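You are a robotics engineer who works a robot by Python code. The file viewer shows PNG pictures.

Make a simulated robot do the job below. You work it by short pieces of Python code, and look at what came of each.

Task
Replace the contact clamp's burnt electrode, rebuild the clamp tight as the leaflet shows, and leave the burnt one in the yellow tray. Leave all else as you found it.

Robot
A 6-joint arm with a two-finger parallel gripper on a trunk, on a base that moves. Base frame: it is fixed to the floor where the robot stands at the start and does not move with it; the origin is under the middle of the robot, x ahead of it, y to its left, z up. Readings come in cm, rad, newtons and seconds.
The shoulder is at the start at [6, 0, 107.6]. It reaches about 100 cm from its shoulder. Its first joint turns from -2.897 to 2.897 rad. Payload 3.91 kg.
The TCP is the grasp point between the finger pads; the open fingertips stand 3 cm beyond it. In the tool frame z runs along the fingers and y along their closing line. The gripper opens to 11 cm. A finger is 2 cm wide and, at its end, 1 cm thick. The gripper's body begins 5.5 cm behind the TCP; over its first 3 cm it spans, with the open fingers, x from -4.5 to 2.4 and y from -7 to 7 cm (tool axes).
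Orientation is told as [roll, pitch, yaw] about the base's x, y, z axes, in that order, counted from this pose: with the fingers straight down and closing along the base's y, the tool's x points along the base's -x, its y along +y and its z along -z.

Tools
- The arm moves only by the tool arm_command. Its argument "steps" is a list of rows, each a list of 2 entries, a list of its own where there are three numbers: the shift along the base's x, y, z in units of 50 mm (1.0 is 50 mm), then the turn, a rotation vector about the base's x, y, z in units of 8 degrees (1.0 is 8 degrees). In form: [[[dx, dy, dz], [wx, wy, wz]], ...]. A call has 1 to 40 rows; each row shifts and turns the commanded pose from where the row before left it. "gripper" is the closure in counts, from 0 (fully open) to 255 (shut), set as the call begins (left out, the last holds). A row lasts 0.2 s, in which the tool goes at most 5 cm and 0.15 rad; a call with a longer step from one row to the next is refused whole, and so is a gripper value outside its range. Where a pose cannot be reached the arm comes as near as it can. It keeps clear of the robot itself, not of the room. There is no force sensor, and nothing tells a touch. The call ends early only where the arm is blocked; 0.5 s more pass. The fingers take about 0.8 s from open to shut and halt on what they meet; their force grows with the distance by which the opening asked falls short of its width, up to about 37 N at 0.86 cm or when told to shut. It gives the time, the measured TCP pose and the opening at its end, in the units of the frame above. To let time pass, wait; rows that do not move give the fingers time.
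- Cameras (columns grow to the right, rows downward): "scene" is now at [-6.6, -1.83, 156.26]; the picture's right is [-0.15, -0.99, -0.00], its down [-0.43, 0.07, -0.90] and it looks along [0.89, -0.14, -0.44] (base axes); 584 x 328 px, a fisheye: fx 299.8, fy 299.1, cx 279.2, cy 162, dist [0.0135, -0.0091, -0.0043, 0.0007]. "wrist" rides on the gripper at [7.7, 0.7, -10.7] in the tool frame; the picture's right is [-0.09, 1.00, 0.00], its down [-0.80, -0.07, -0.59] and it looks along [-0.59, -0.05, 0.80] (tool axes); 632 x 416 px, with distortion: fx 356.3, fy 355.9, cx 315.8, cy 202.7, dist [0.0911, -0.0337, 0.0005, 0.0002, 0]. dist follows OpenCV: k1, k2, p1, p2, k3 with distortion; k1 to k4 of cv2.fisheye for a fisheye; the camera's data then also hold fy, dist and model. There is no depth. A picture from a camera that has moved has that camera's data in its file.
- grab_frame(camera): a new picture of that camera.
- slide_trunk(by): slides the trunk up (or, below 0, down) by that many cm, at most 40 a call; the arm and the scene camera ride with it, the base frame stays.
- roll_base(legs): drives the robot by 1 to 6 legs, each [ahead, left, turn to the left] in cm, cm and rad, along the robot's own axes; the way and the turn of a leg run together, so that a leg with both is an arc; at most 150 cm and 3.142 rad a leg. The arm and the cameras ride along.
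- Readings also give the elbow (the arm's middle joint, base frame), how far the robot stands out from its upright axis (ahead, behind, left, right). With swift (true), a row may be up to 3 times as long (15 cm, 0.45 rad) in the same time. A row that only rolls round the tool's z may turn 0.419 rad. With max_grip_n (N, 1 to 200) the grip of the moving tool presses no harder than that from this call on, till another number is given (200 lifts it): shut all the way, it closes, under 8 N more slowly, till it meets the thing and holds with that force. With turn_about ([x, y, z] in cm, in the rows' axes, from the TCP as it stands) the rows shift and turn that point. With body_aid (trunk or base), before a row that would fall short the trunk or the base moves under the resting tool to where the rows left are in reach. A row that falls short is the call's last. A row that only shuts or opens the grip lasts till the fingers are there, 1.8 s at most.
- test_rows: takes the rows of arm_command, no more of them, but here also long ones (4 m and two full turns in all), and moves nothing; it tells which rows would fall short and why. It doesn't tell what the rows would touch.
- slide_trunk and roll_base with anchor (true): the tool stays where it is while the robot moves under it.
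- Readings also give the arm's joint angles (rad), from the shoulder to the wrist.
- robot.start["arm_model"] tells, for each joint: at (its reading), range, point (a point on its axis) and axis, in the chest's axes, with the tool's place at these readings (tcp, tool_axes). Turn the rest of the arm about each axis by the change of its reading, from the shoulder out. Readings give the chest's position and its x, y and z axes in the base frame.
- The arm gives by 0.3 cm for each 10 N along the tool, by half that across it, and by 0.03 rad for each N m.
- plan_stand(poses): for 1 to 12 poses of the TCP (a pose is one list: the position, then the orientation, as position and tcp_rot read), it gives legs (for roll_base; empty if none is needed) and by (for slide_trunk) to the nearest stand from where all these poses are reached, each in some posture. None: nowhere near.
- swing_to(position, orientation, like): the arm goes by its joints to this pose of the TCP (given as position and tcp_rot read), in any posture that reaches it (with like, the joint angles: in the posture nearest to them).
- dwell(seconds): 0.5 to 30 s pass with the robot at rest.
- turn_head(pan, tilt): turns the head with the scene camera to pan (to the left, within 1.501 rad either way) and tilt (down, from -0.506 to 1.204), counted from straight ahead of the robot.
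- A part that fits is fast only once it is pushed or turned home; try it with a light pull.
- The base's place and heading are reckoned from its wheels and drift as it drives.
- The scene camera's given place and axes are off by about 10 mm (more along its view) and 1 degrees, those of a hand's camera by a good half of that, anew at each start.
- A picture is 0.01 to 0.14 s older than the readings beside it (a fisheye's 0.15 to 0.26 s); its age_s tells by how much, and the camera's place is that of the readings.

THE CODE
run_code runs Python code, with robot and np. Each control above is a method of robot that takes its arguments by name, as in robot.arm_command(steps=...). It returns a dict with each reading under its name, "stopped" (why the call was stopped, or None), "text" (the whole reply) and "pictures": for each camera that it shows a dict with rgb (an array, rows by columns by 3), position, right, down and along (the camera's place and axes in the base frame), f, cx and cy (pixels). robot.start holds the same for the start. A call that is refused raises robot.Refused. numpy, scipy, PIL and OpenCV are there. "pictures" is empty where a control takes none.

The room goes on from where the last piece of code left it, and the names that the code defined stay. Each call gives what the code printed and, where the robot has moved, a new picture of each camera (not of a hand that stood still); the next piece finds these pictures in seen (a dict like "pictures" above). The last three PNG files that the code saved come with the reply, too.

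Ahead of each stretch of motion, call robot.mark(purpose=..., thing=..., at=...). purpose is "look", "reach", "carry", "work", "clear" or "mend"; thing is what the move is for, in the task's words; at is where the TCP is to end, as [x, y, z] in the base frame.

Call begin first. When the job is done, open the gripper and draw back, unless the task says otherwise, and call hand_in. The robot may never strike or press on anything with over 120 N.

Request:
begin()

```text
The code runs in /workdir/runs/start0.
t: 0.0
position: [13.75, -44.3, 111.7]
tcp_rot: [0.003, 0.0, 0.0]
opening: 11.0
joint angles: [1.251, 0.4, 0.0, 1.518, 0.0, 1.222, -1.251]
elbow: [9.8, -11.65, 149.02]
trunk travel left (down, up): [-49.1, 4.9]
robot x, y, heading: [0.12, -0.15, -0.004]
stands out: [28.0, 28.0, 28.0, 51.2]
chest position: [-0.01, -0.05, 107.63]
chest axes: [[1.0, 0.0, 0.0002], [0.0, 1.0, 0.0013], [-0.0002, -0.0013, 1.0]]
head pan, tilt: [-0.155, 0.454]
at 0 s; pictures: scene, wrist
```

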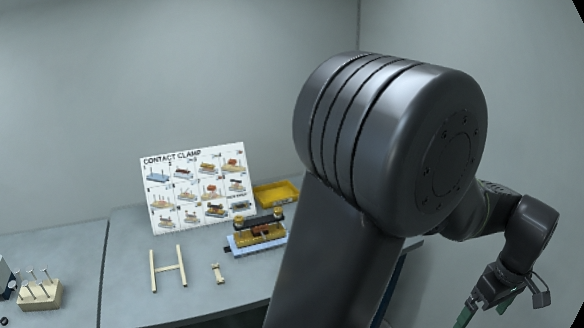

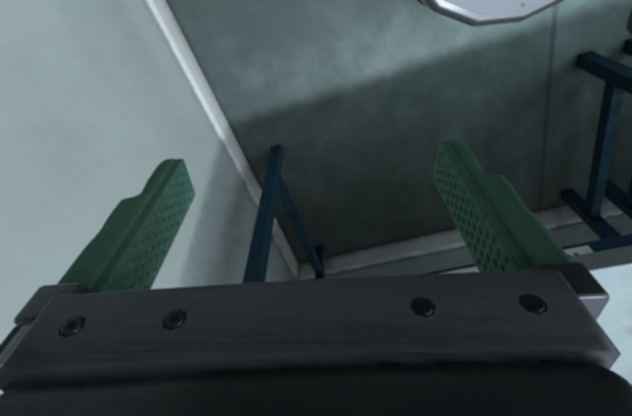

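```python
import cv2, json
from PIL import Image
s=robot.start
for k,v in s.items():
    if k not in('pictures',): print(k, v)
for c,p in s['pictures'].items():
    print(c,{k:(v if k!='rgb' else v.shape) for k,v in p.items()})
im=s['pictures']['scene']['rgb']
def crop(im,x0,y0,x1,y1,k,name):
    c=im[y0:y1,x0:x1]
    c=cv2.resize(c,None,fx=k,fy=k,interpolation=cv2.INTER_CUBIC)
    Image.fromarray(c).save(name)
crop(im,120,130,320,310,6,'a.png')
crop(im,0,220,120,328,6,'b.png')
```

```text
stopped None
text t: 0.0
position: [13.75, -44.3, 111.7]
tcp_rot: [0.003, 0.0, 0.0]
opening: 11.0
joint angles: [1.251, 0.4, 0.0, 1.518, 0.0, 1.222, -1.251]
elbow: [9.8, -11.65, 149.02]
trunk travel left (down, up): [-49.1, 4.9]
robot x, y, heading: [0.12, -0.15, -0.004]
stands out: [28.0, 28.0, 28.0, 51.2]
chest position: [-0.01, -0.05, 107.63]
chest axes: [[1.0, 0.0, 0.0002], [0.0, 1.0, 0.0013], [-0.0002, -0.0013, 1.0]]
head pan, tilt: [-0.155, 0.454]
t 0.0
position [13.75, -44.3, 111.7]
tcp_rot [0.003, 0.0, 0.0]
opening 11.0
joint angles [1.251, 0.4, 0.0, 1.518, 0.0, 1.222, -1.251]
elbow [9.8, -11.65, 149.02]
trunk travel left (down, up) [-49.1, 4.9]
robot x, y, heading [0.12, -0.15, -0.004]
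stands out [28.0, 28.0, 28.0, 51.2]
chest position [-0.01, -0.05, 107.63]
chest axes [[1.0, 0.0, 0.0002], [0.0, 1.0, 0.0013], [-0.0002, -0.0013, 1.0]]
head pan, tilt [-0.155, 0.454]
arm_model {'at': [1.2507, 0.40038, 0.0, 1.51861, -0.00017, 1.22225, -1.2507], 'range': [[-2.86234, 2.86234], [-1.46608, 2.05949], [0.0, 0.0], [0.03491, 2.6529], [-2.86234, 2.86234], [-2.00713, 2.00713], [-3.00197, 3.00197]], 'point': [[6.01, 0.12, -17.99], [6.02, 0.14, 0.01], [7.6, -4.61, 11.9], [9.85, -11.34, 41.57], [12.72, -20.01, 32.96], [13.78, -43.91, 24.64], [13.77, -43.92, 17.64]], 'axis': [[-0.0002, -0.0013, -1.0], [0.9492, 0.3146, -0.0006], [0.0, 0.0, 0.0], [0.9492, 0.3146, -0.0006], [0.2957, -0.8927, -0.34], [0.9492, 0.3147, -0.0007], [-0.0002, -0.0017, -1.0]], 'slides': [False, False, False, False, False, False, False], 'tcp': [13.77, -43.95, 4.14], 'tool_axes': [[-1.0, 0.0001, 0.0002], [0.0001, 1.0, -0.0017], [-0.0002, -0.0017, -1.0]]}
scene {'position': array([ -6.6 ,  -1.83, 156.26]), 'right': array([-0.1542, -0.988 , -0.0013]), 'down': array([-0.4323,  0.0687, -0.8991]), 'along': array([ 0.8884, -0.1381, -0.4377]), 'f': 299.8, 'cx': 279.2, 'cy': 162.0, 'fy': 299.1, 'dist': array([ 0.0135, -0.0091, -0.0043,  0.0007]), 'model': 'fisheye', 'age_s': 0.22, 'rgb': (328, 584, 3)}
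wrist {'position': array([  5.96, -43.59, 122.44]), 'right': array([0.0889, 0.996 , 0.0014]), 'down': array([ 0.8007, -0.0724,  0.5947]), 'along': array([ 0.5925, -0.0517, -0.804 ]), 'f': 356.3, 'cx': 315.8, 'cy': 202.7, 'fy': 355.9, 'dist': array([ 0.0911, -0.0337,  0.0005,  0.0002,  0.    ]), 'model': 'radial', 'age_s': 0.033, 'rgb': (416, 632, 3)}
at 0 s; pictures: a.png, b.png
```

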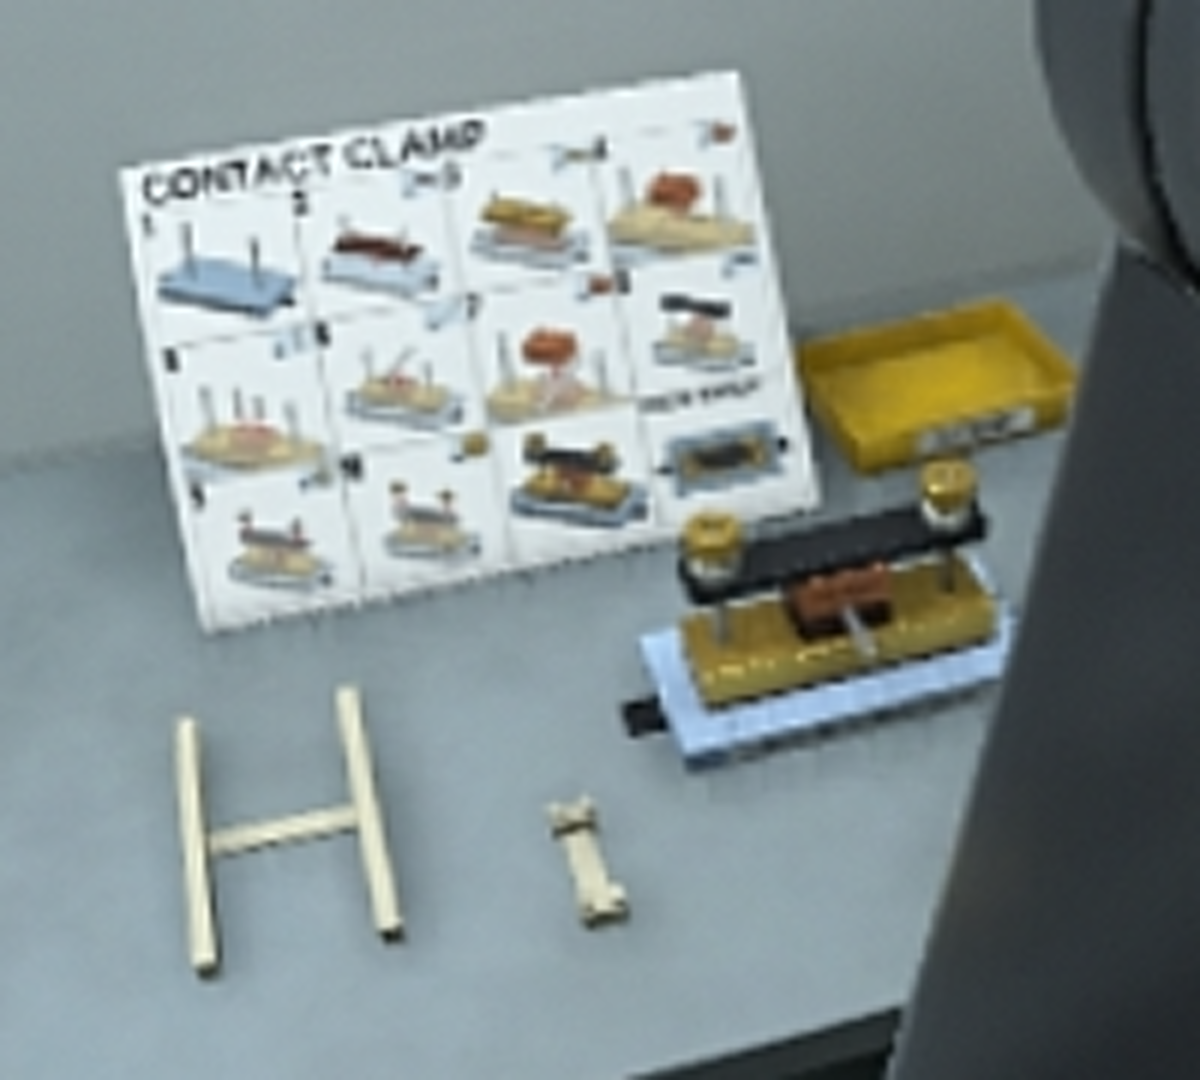

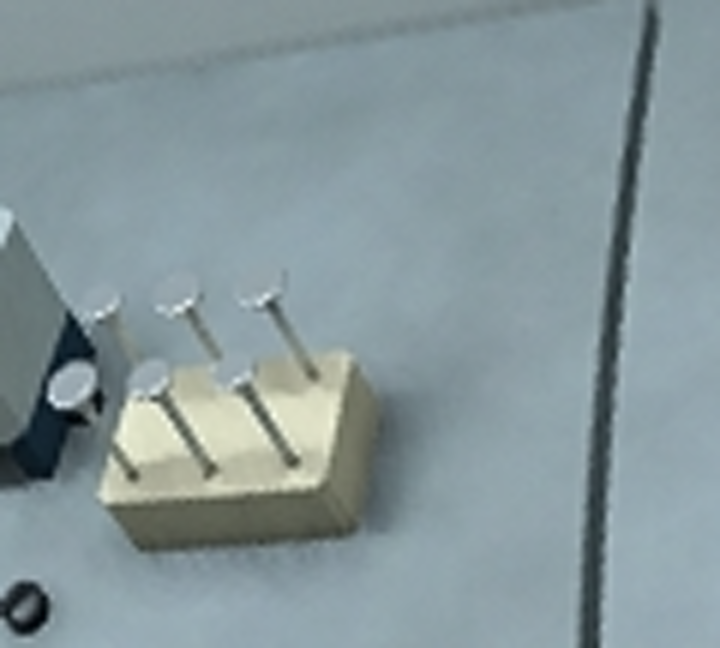

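```python
from scipy.spatial.transform import Rotation as Rot
def Kmat(p): return np.array([[p['f'],0,p['cx']],[0,p['fy'],p['cy']],[0,0,1.]])
def Rc(p): return np.array([p['right'],p['down'],p['along']]).T
def ray(p,u,v):
    pt=np.array([[[u,v]]],float)
    if p['model']=='fisheye': n=cv2.fisheye.undistortPoints(pt,Kmat(p),np.array(p['dist']))[0,0]
    else: n=cv2.undistortPointsIter(pt,Kmat(p),np.array(p['dist']),None,None,(3,50,1e-9))[0,0]
    d=Rc(p)@np.array([n[0],n[1],1.]); return d/np.linalg.norm(d)
def onz(p,u,v,z):
    d=ray(p,u,v); o=np.array(p['position']); return o+d*(z-o[2])/d[2]
def proj(p,X):
    X=np.atleast_2d(np.array(X,float)); c=(X-np.array(p['position']))@Rc(p)
    if p['model']=='fisheye': uv=cv2.fisheye.projectPoints(c.reshape(-1,1,3),np.zeros(3),np.zeros(3),Kmat(p),np.array(p['dist']))[0]
    else: uv=cv2.projectPoints(c.reshape(-1,1,3),np.zeros(3),np.zeros(3),Kmat(p),np.array(p['dist']))[0]
    return uv.reshape(-1,2)
def tri(obs):
    A=np.zeros((3,3));b=np.zeros(3)
    for p,u,v in obs:
        d=ray(p,u,v);M=np.eye(3)-np.outer(d,d);A+=M;b+=M@np.array(p['position'])
    X=np.linalg.solve(A,b)
    return X,[np.round(proj(p,X)[0]-[u,v],1) for p,u,v in obs]
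np.set_printoptions(precision=2,suppress=True,linewidth=150)
S0=s['pictures']['scene']
for z in (75,85,95):
    print(z)
    for n,(u,v) in dict(clampL=(235,257),clampR=(287,243),tray=(277,199),leafBL=(154,235),leafBR=(256,215),H=(167,268),cr=(218,273),edge1=(224,310),edge2=(270,298),edge3=(130,327),corner=(423,239),seam=(100,320)).items():
        print('  ',n,onz(S0,u,v,z))
crop(im,330,180,480,328,6,'a.png')
Image.fromarray(cv2.resize(im,None,fx=2.5,fy=2.5,interpolation=cv2.INTER_CUBIC)).save('b.png')
```

```text
75
   clampL [78.45  2.18 75.  ]
   clampR [ 83.79 -19.02  75.  ]
   tray [117.01 -19.91  75.  ]
   leafBL [95.03 37.53 75.  ]
   leafBR [105.07  -8.4   75.  ]
   H [74.41 28.51 75.  ]
   cr [70.53  8.76 75.  ]
   edge1 [53.37  6.89 75.  ]
   edge2 [56.71 -8.51 75.  ]
   edge3 [46.95 37.99 75.  ]
   corner [ 73.3  -77.09  75.  ]
   seam [49.06 49.76 75.  ]
85
   clampL [67.98  1.69 85.  ]
   clampR [ 72.67 -16.91  85.  ]
   tray [101.79 -17.69  85.  ]
   leafBL [82.53 32.68 85.  ]
   leafBR [91.33 -7.59 85.  ]
   H [64.44 24.78 85.  ]
   cr [61.03  7.45 85.  ]
   edge1 [45.99  5.82 85.  ]
   edge2 [48.92 -7.69 85.  ]
   edge3 [40.36 33.09 85.  ]
   corner [ 63.46 -67.83  85.  ]
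   seam [42.21 43.41 85.  ]
95
   clampL [57.51  1.2  95.  ]
   clampR [ 61.54 -14.79  95.  ]
   tray [ 86.58 -15.46  95.  ]
   leafBL [70.02 27.84 95.  ]
   leafBR [77.58 -6.78 95.  ]
   H [54.47 21.05 95.  ]
   cr [51.54  6.15 95.  ]
   edge1 [38.61  4.75 95.  ]
   edge2 [41.13 -6.87 95.  ]
   edge3 [33.77 28.19 95.  ]
   corner [ 53.63 -58.57  95.  ]
   seam [35.36 37.06 95.  ]
at 0 s; pictures: a.png, b.png
```

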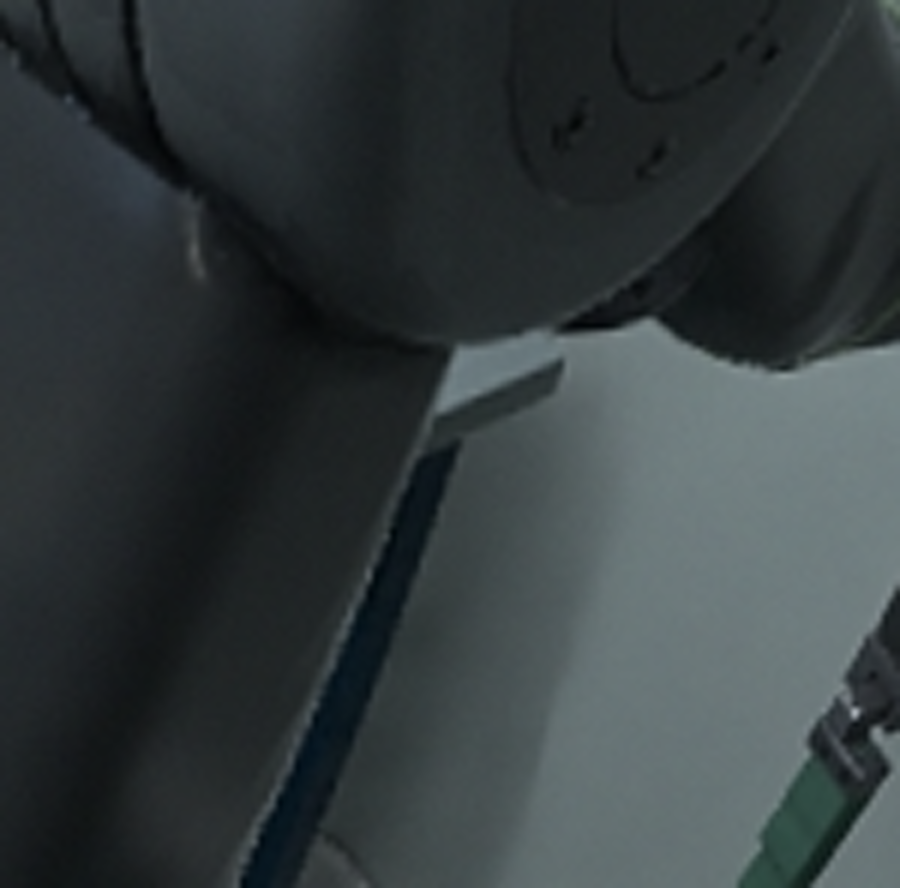

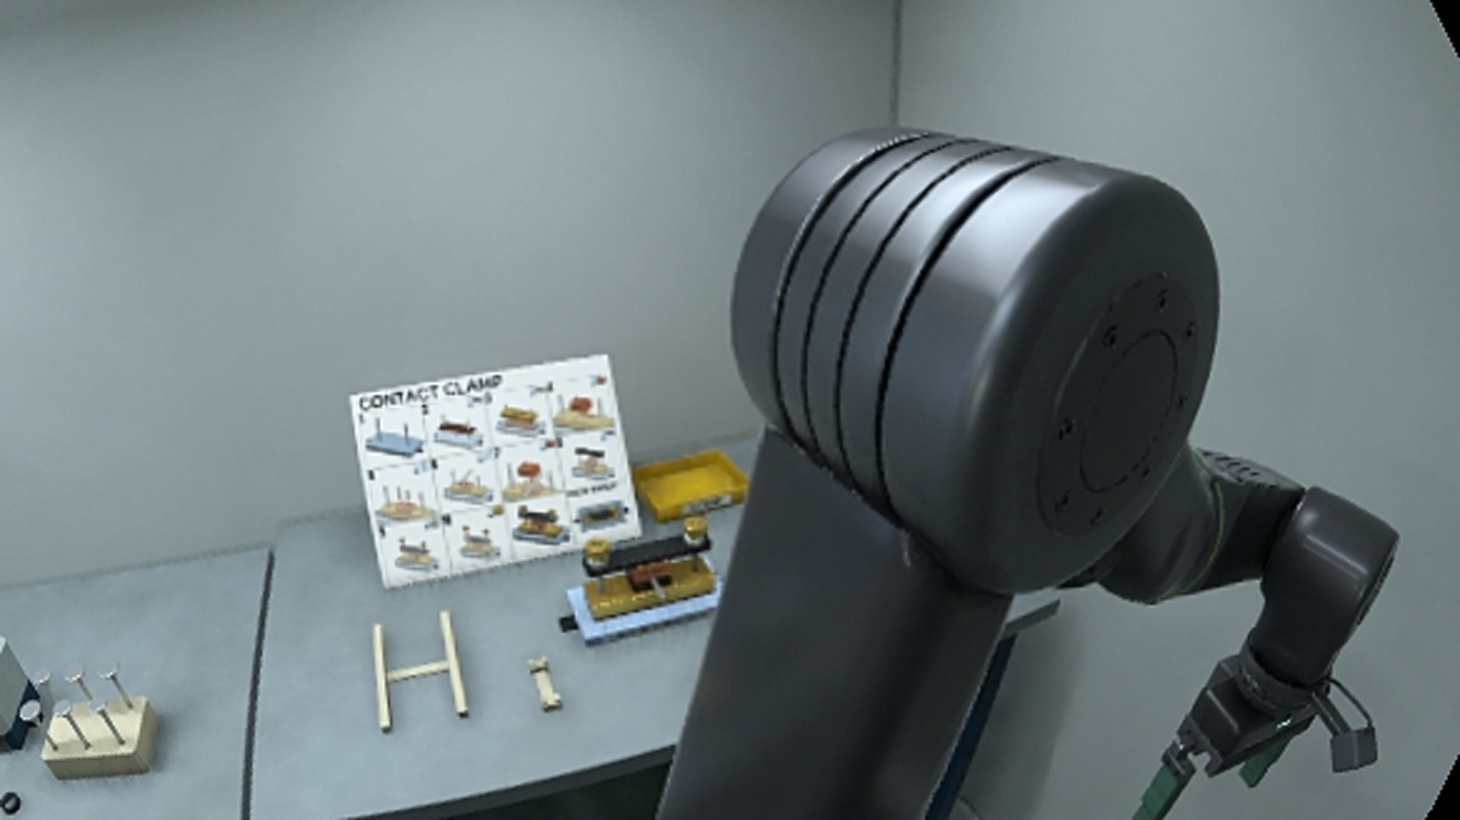

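```python
W0=s['pictures']['wrist']
for uv in [(278,147),(322,277),(583,58),(567,195)]:
    print(uv,onz(W0,*uv,0))
for z in (75,80,85,90,95): print(z,onz(S0,423,239,z),onz(S0,405,254,z-3),onz(S0,224,310,z),onz(S0,270,298,z))
Image.fromarray(cv2.resize(W0['rgb'],None,fx=2,fy=2,interpolation=cv2.INTER_CUBIC)).save('a.png')
```

```text
(278, 147) [ 68.5  -63.49   0.  ]
(322, 277) [142.82 -52.5    0.  ]
(583, 58) [46.75 38.16  0.  ]
(567, 195) [101.46  50.69   0.  ]
75 [ 73.3  -77.09  75.  ] [ 69.67 -66.56  72.  ] [53.37  6.89 75.  ] [56.71 -8.51 75.  ]
80 [ 68.38 -72.46  80.  ] [ 65.15 -62.72  77.  ] [49.68  6.36 80.  ] [52.82 -8.1  80.  ]
85 [ 63.46 -67.83  85.  ] [ 60.62 -58.88  82.  ] [45.99  5.82 85.  ] [48.92 -7.69 85.  ]
90 [ 58.55 -63.2   90.  ] [ 56.1  -55.04  87.  ] [42.3   5.28 90.  ] [45.03 -7.28 90.  ]
95 [ 53.63 -58.57  95.  ] [ 51.57 -51.2   92.  ] [38.61  4.75 95.  ] [41.13 -6.87 95.  ]
at 0 s; pictures: a.png
```

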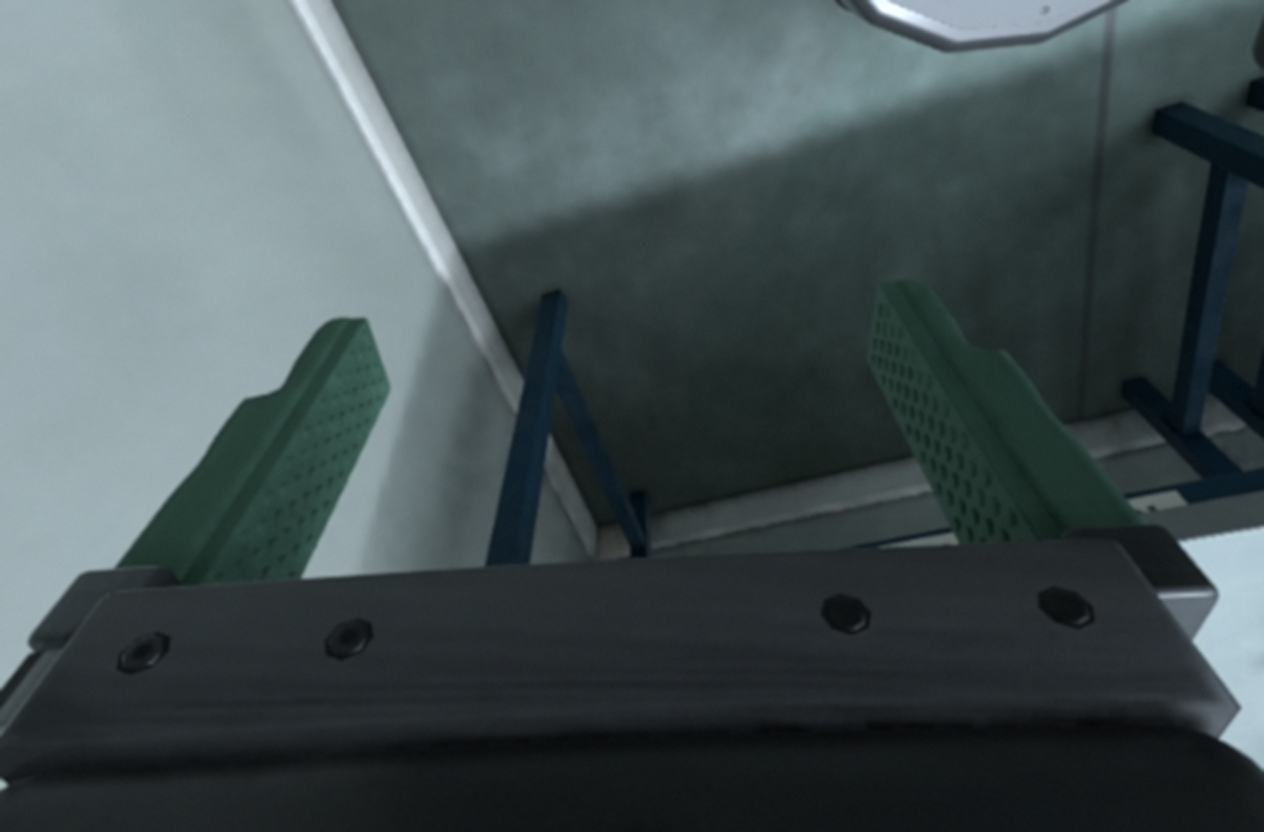

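```python
LOG=[]
def keep(r,tag=''):
    global last
    last=r; LOG.append((tag,r))
    print(tag,'t',r['t'],'pos',r['position'],'rot',r['tcp_rot'],'open',r['opening'],'stop',r['stopped'],'q',r['joint angles'])
    return r
robot.mark(purpose="reach",thing="contact clamp",at=[44.8,-57.7,111.7])
r=keep(robot.roll_base(legs=[[19.4,-19.9,0.225]]),'base')
print(r['text'])
r=keep(robot.turn_head(pan=0.0,tilt=0.8),'head')
print(r['text'])
```

```text
base t 2.3 pos [44.77, -57.7, 111.58] rot [0.002, -0.001, 0.225] open 11.0 stop None q [1.251, 0.401, 0.0, 1.518, 0.0, 1.223, -1.251]
t: 2.3
position: [44.77, -57.7, 111.58]
tcp_rot: [0.002, -0.001, 0.225]
opening: 11.0
joint angles: [1.251, 0.401, 0.0, 1.518, 0.0, 1.223, -1.251]
elbow: [33.84, -26.62, 149.08]
trunk travel left (down, up): [-49.1, 4.9]
robot x, y, heading: [21.42, -17.15, 0.222]
stands out: [28.0, 28.0, 28.0, 51.3]
chest position: [21.76, -17.66, 107.66]
chest axes: [[0.975, 0.2222, 0.0001], [-0.2222, 0.975, 0.0014], [0.0002, -0.0014, 1.0]]
head pan, tilt: [-0.155, 0.454]
head t 3.5 pos [44.77, -57.69, 111.6] rot [0.002, -0.001, 0.225] open 11.0 stop None q [1.251, 0.401, 0.0, 1.518, 0.0, 1.223, -1.251]
t: 3.5
position: [44.77, -57.69, 111.6]
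tcp_rot: [0.002, -0.001, 0.225]
opening: 11.0
joint angles: [1.251, 0.401, 0.0, 1.518, 0.0, 1.223, -1.251]
elbow: [33.78, -27.03, 149.11]
trunk travel left (down, up): [-49.1, 4.9]
robot x, y, heading: [21.43, -17.16, 0.222]
stands out: [28.0, 28.0, 28.0, 51.2]
chest position: [21.76, -17.66, 107.66]
chest axes: [[0.975, 0.2221, 0.0002], [-0.2221, 0.975, 0.0013], [0.0001, -0.0013, 1.0]]
head pan, tilt: [-0.002, 0.799]
at 4 s; pictures: scene, wrist
```

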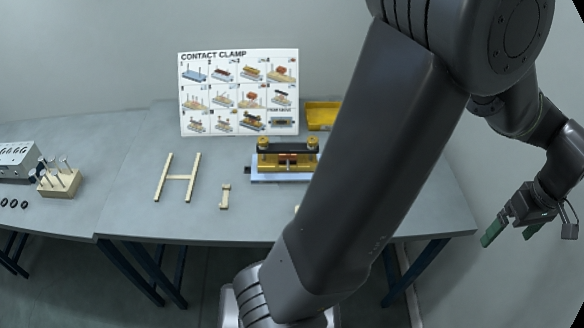

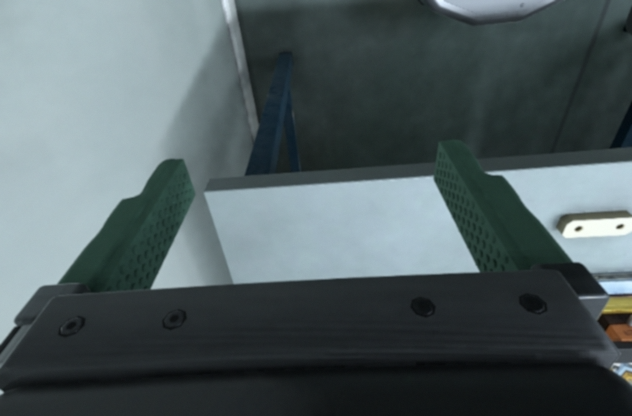

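```python
S1=seen['scene'];W1=seen['wrist']
crop(S1['rgb'],140,35,350,225,6,'a.png')
print(tri([(S1,477,229),(W1,204,191)]))
print(tri([(S1,477,229),(W1,204,191),(S0,423,239)]))
for n,a,b in [('BL',(154,235),(181,136)),('BR',(256.5,214.5),(298,134)),('TL',(140.5,158),(178,52)),('TR',(243,142),(298.5,48)),('H',(154,292),(156,201)),('H2',(177.5,245),(198.5,153))]:
    print(n,tri([(S0,*a),(S1,*b)]))
```

```text
(array([ 64.47, -69.02,  84.73]), [array([ 0.1, -0.8]), array([ 0.2, -2. ])])
(array([ 65.13, -69.43,  83.64]), [array([-0.8, -0.5]), array([-0.7, -2.9]), array([ 0.3, -0.7])])
BL (array([84.89, 33.63, 83.26]), [array([-0.2, -0.3]), array([0.1, 0.3])])
BR (array([96.04, -7.96, 82.1 ]), [array([-0.3, -0.5]), array([0.2, 0.7])])
TL (array([ 99.92,  36.82, 109.89]), [array([-0.1, -0.3]), array([0. , 0.4])])
TR (array([110.04,  -4.61, 109.48]), [array([-0.1, -0.4]), array([0.1, 0.5])])
H (array([55.83, 28.62, 82.77]), [array([-0.1, -0.1]), array([0. , 0.1])])
H2 (array([77.32, 22.83, 84.01]), [array([-0.1, -0.1]), array([0. , 0.2])])
at 4 s; pictures: a.png
```

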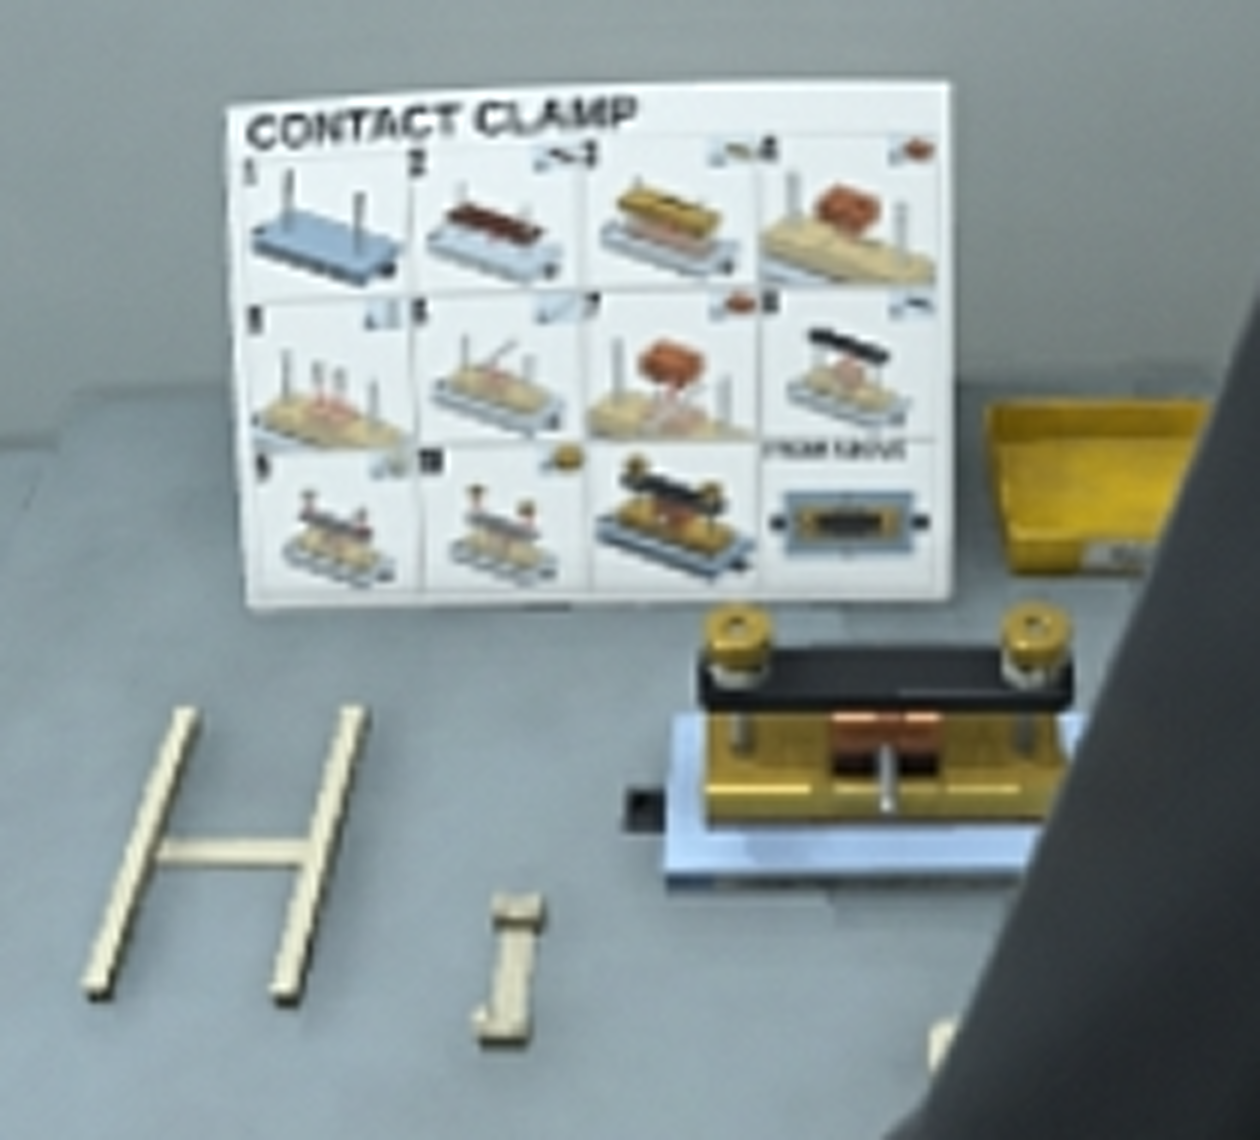

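```python
R0=np.diag([-1.,1,-1])
def Rof(rpy): return Rot.from_euler('xyz',rpy).as_matrix()@R0
def rpyof(R): return Rot.from_matrix(R@R0).as_euler('xyz')
CMD={'p':np.array(last['position'],float),'R':Rof(last['tcp_rot'])}
def rows_for(wps,v=4.0,w=0.13,start=None):
    """wps: list of (pos, rpy or R[, v]); straight legs"""
    p=(start or CMD)['p'].copy();R=(start or CMD)['R'].copy();rows=[]
    for wp in wps:
        P=np.array(wp[0],float);Rt=R if wp[1] is None else (np.array(wp[1]) if np.ndim(wp[1])==2 else Rof(wp[1]))
        vv=wp[2] if len(wp)>2 else v
        rv=Rot.from_matrix(Rt@R.T).as_rotvec()
        n=max(1,int(np.ceil(max(np.linalg.norm(P-p)/vv,np.linalg.norm(rv)/w)-1e-9)))
        for i in range(n): rows.append([list((P-p)/n/5.),list(rv/n/np.radians(8))])
        p=P;R=Rt
    return rows,p,R
def send(rows,tag='',**kw):
    r=robot.arm_command(steps=rows,**kw)
    for a,b in rows:
        CMD['p']=CMD['p']+np.array(a)*5;CMD['R']=Rot.from_rotvec(np.array(b)*np.radians(8)).as_matrix()@CMD['R']
    keep(r,tag)
    e=np.array(r['position'])-CMD['p'];er=Rot.from_matrix(Rof(r['tcp_rot'])@CMD['R'].T).as_rotvec()
    print('   err',e,np.round(er,3).tolist())
    if r['stopped']: print(r['text'])
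    return r
def go(wps,tag='',v=4.0,w=0.13,**kw):
    rows,p,R=rows_for(wps,v,w)
    return send(rows,tag,**kw)
def up(p,name,k=2,flip=True):
    a=p['rgb']
    if flip:a=a[::-1,::-1]
    Image.fromarray(cv2.resize(a,None,fx=k,fy=k,interpolation=cv2.INTER_CUBIC)).save(name)
robot.mark(purpose="look",thing="leaflet and spare electrode",at=[58,-25,115])
r=go([([58,-25,115],[0,-0.14,0.24])],'look1')
P1=r['pictures']
up(P1['wrist'],'a.png')
```

```text
look1 t 5.9 pos [58.25, -24.78, 114.63] rot [0.001, -0.136, 0.234] open 11.0 stop None q [0.318, 0.023, 0.0, 1.848, 0.049, 1.143, -0.346]
   err [ 0.25  0.22 -0.37] [0.0, 0.004, -0.006]
Traceback (most recent call last):
  File "code6", line 36, in <module>
    up(P1['wrist'],'a.png')
       ~~^^^^^^^^^
KeyError: 'wrist'
at 6 s; pictures: scene, wrist
```

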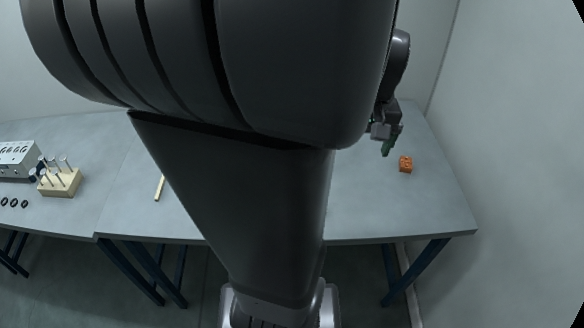

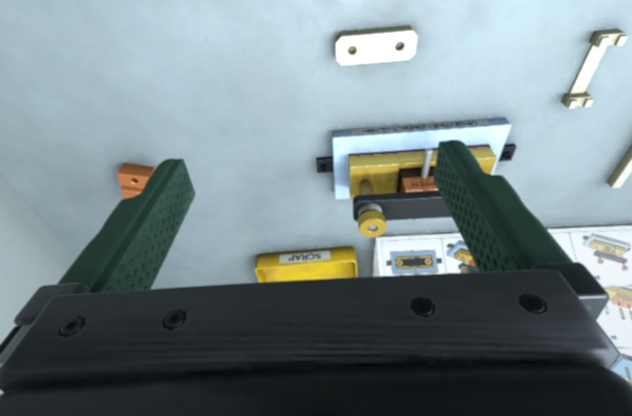

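```python
P1=dict(seen); print(r['pictures'].keys()); print(r['text'])
up(P1['wrist'],'a.png')
crop(P1['scene']['rgb'],380,140,430,190,14,'b.png')
print({k:v for k,v in P1['wrist'].items() if k!='rgb'})
print(onz(P1['scene'],405,165,84.5), onz(P1['wrist'],376,46,85))
```

```text
dict_keys([])
t: 5.9
position: [58.25, -24.78, 114.63]
tcp_rot: [0.001, -0.136, 0.234]
opening: 11.0
joint angles: [0.318, 0.023, 0.0, 1.848, 0.049, 1.143, -0.346]
elbow: [23.5, -15.91, 150.7]
joints allow a turn about the tool's z of: [3.316, -2.618]
trunk travel left (down, up): [-49.1, 4.9]
robot x, y, heading: [21.43, -17.16, 0.222]
stands out: [38.2, 28.0, 28.0, 28.0]
chest position: [21.59, -17.54, 107.58]
chest axes: [[0.975, 0.2221, 0.0], [-0.2221, 0.975, 0.0003], [0.0, -0.0003, 1.0]]
head pan, tilt: [-0.002, 0.799]
{'position': array([ 49.19, -26.23, 124.3 ]), 'right': array([-0.15,  0.99,  0.01]), 'down': array([0.71, 0.1 , 0.7 ]), 'along': array([ 0.69,  0.11, -0.72]), 'f': 356.3, 'cx': 315.8, 'cy': 202.7, 'fy': 355.9, 'dist': array([ 0.09, -0.03,  0.  ,  0.  ,  0.  ]), 'model': 'radial', 'age_s': 0.024}
[ 86.61 -45.94  84.5 ] [ 62.96 -17.21  85.  ]
at 6 s; pictures: a.png, b.png
```

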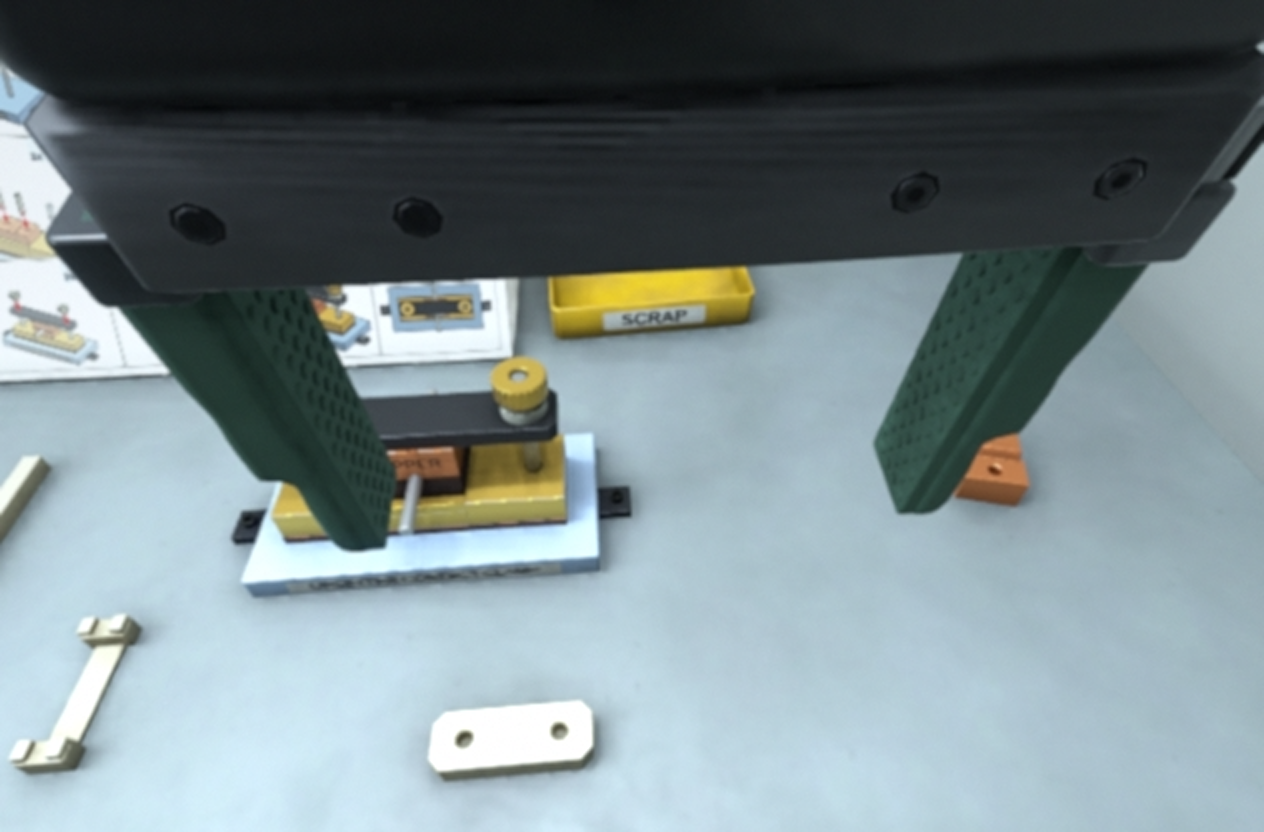

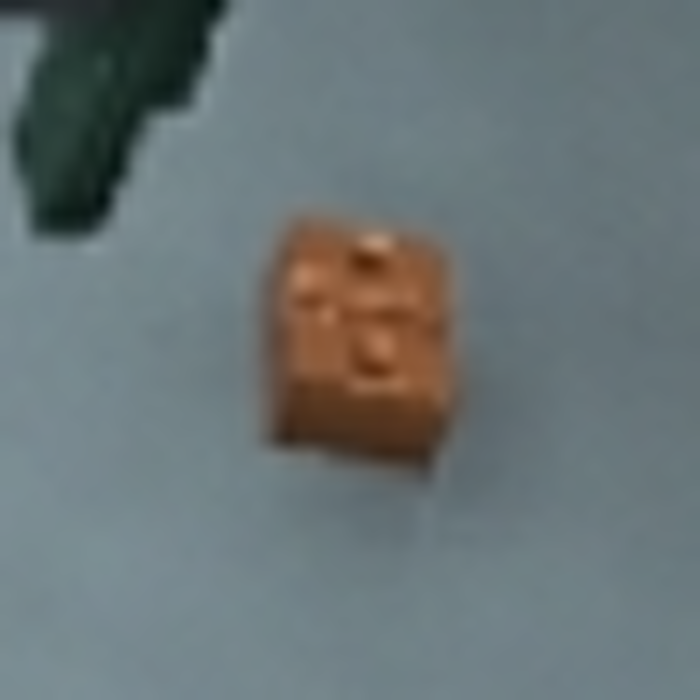

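```python
robot.mark(purpose="look",thing="leaflet",at=[77.5,8.4,110])
r=go([([77.5,8.4,110],[0,-0.61,0.24])],'look2')
P2={'wrist':robot.grab_frame(camera='wrist')['pictures']['wrist']}
up(P2['wrist'],'a.png',k=3)
```

```text
look2 t 8.5 pos [77.66, 8.56, 109.84] rot [-0.004, -0.606, 0.236] open 11.0 stop None q [-0.421, 0.475, 0.0, 1.682, -0.522, 0.475, 0.815]
   err [ 0.16  0.16 -0.16] [-0.004, 0.003, -0.006]
at 9 s; pictures: scene, wrist, a.png
```

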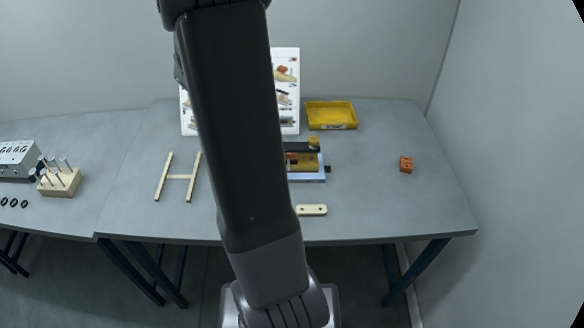

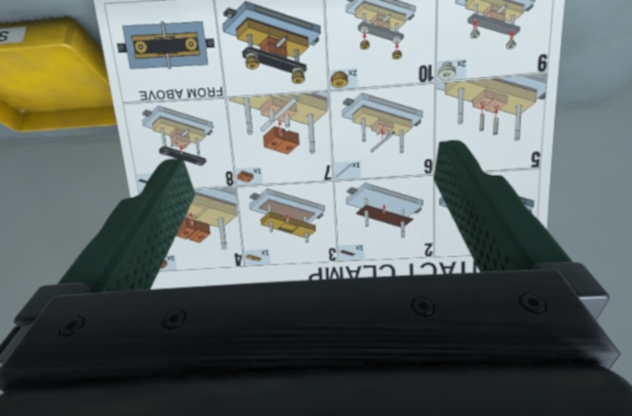

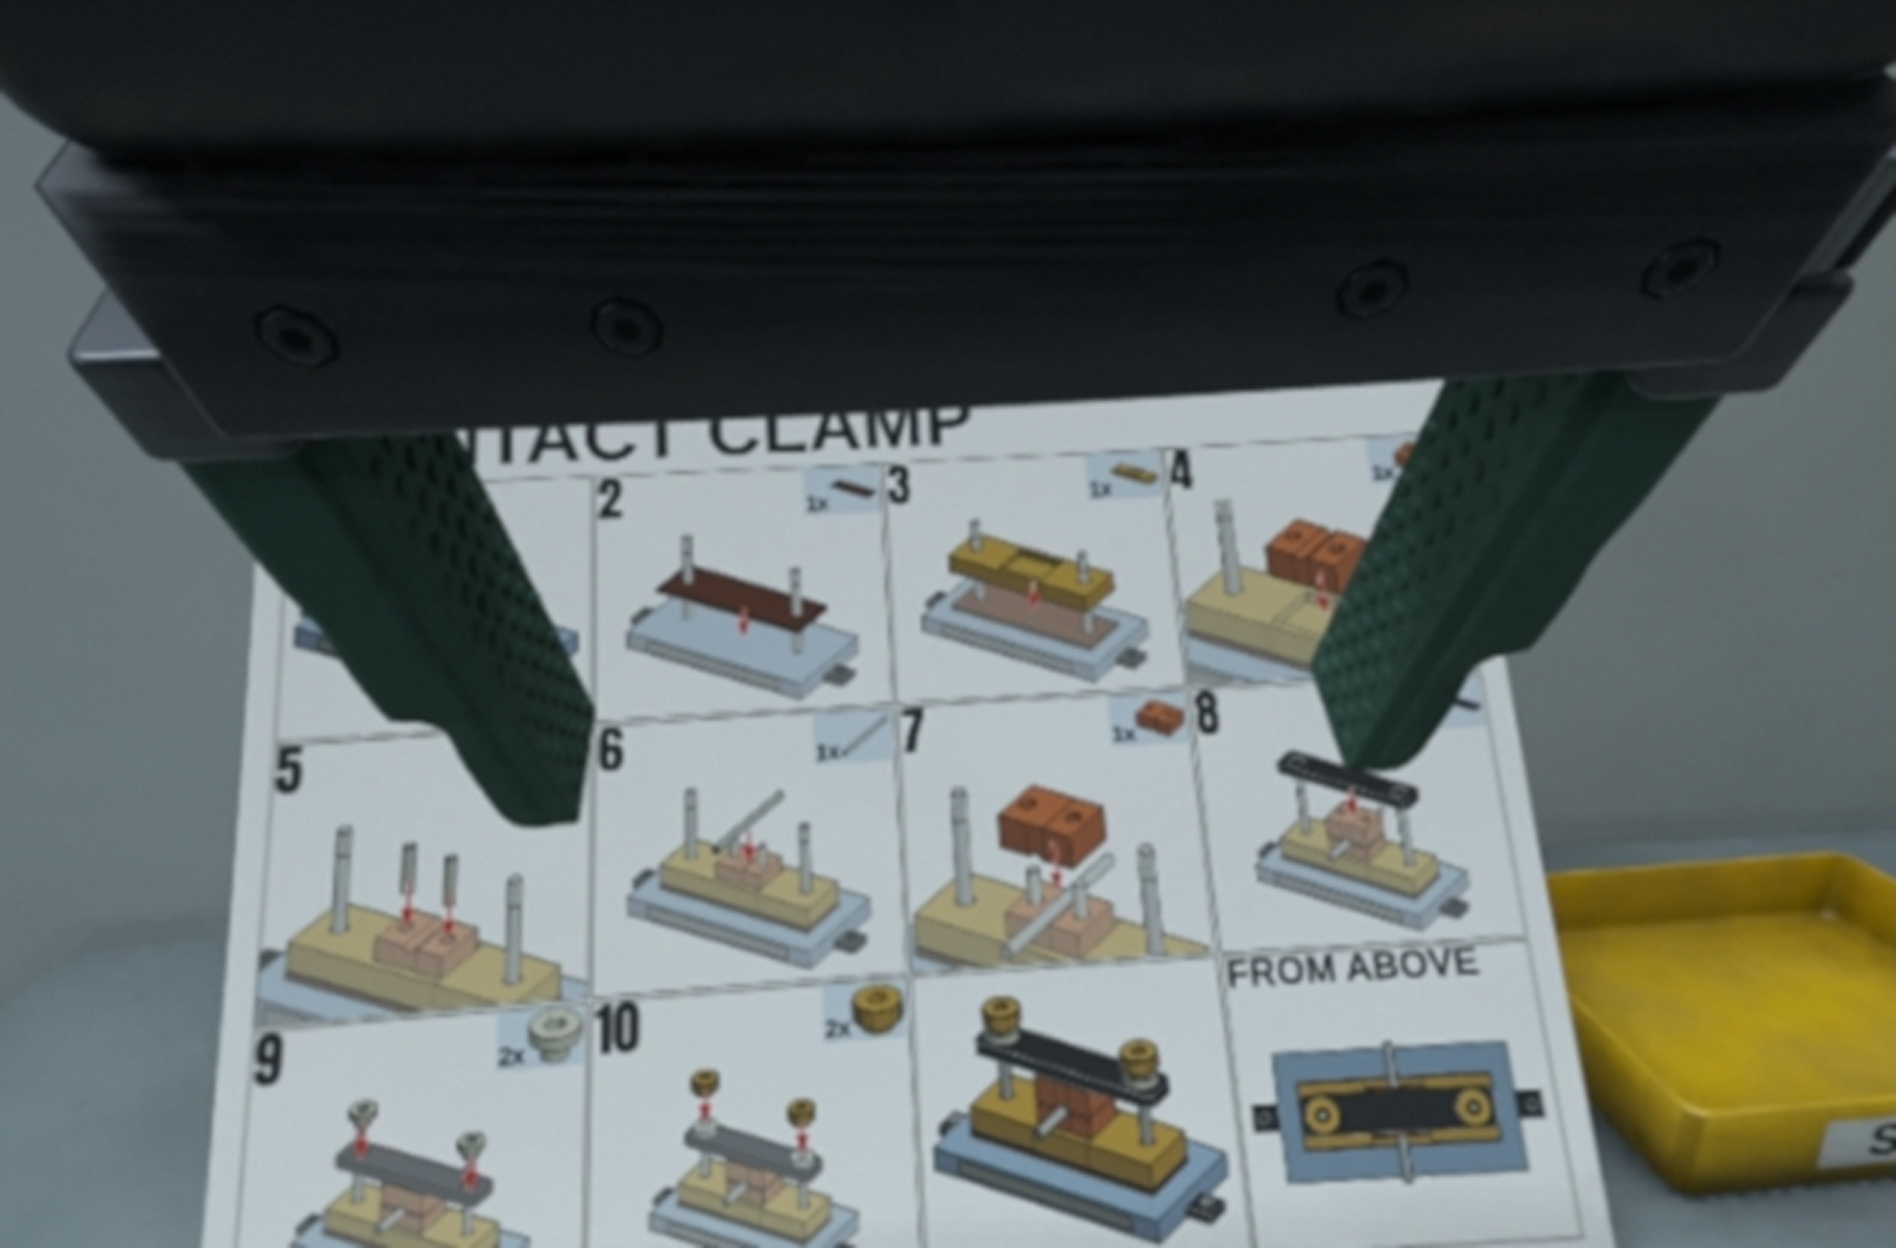

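```python
def snap(n=8,cam='wrist'):
    ps=[robot.grab_frame(camera=cam)['pictures'][cam] for i in range(n)]
    p=dict(ps[-1]); a=np.mean([q['rgb'].astype(float) for q in ps],0)
    p['f32']=a; p['rgb']=np.clip(a+.5,0,255).astype(np.uint8)
    p['tcp']=np.array(last['position'],float);p['R']=Rof(last['tcp_rot']);p['open']=last['opening'];p['cmd']=(CMD['p'].copy(),CMD['R'].copy())
    p['spread']=np.std([q['position'] for q in ps],0)
    return p
def zoom(p,x0,y0,x1,y1,k,name,flip=False,gain=1.0,gamma=1.0,grid=0,pts=None,lines=None):
    a=p['f32'] if 'f32' in p else p['rgb'].astype(float)
    c=a[y0:y1,x0:x1]
    c=cv2.resize(c.astype(np.float32),None,fx=k,fy=k,interpolation=cv2.INTER_CUBIC)
    c=np.clip(255*(np.clip(c*gain,0,255)/255)**gamma,0,255).astype(np.uint8).copy()
    T=lambda u,v:(int(round(((u-x0+.5)*k-.5)*16)),int(round(((v-y0+.5)*k-.5)*16)))
    if pts is not None:
        for u,v in pts: cv2.circle(c,T(u,v),24,(255,0,0),-1,cv2.LINE_AA,4)
    if lines is not None:
        for L in lines:
            for i in range(len(L)-1): cv2.line(c,T(*L[i]),T(*L[i+1]),(255,0,0),1,cv2.LINE_AA,4)
    if grid:
        for u in range((x0//grid+1)*grid,x1,grid):
            X=T(u,0)[0]//16; cv2.line(c,(X,0),(X,8),(255,255,0),1); cv2.putText(c,str(u),(X-12,20),0,.4,(255,255,0),1)
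            for v in range((y0//grid+1)*grid,y1,grid): cv2.circle(c,T(u,v),12,(0,255,255),-1,cv2.LINE_AA,4)
        for v in range((y0//grid+1)*grid,y1,grid):
            Y=T(0,v)[1]//16; cv2.line(c,(0,Y),(8,Y),(255,255,0),1); cv2.putText(c,str(v),(10,Y+4),0,.4,(255,255,0),1)
    if flip:c=c[::-1,::-1]
    Image.fromarray(c).save(name)
L2=snap(12); print(L2['spread'])
zoom(L2,100,0,340,190,6,'a.png',flip=True,gain=1.2)
zoom(L2,320,0,560,190,6,'b.png',flip=True,gain=1.2)
zoom(L2,150,160,400,280,6,'c.png',flip=True,gain=1.2)
S2=snap(6,'scene')
```

```text
[0. 0. 0.]
at 9 s; pictures: a.png, b.png, c.png
```

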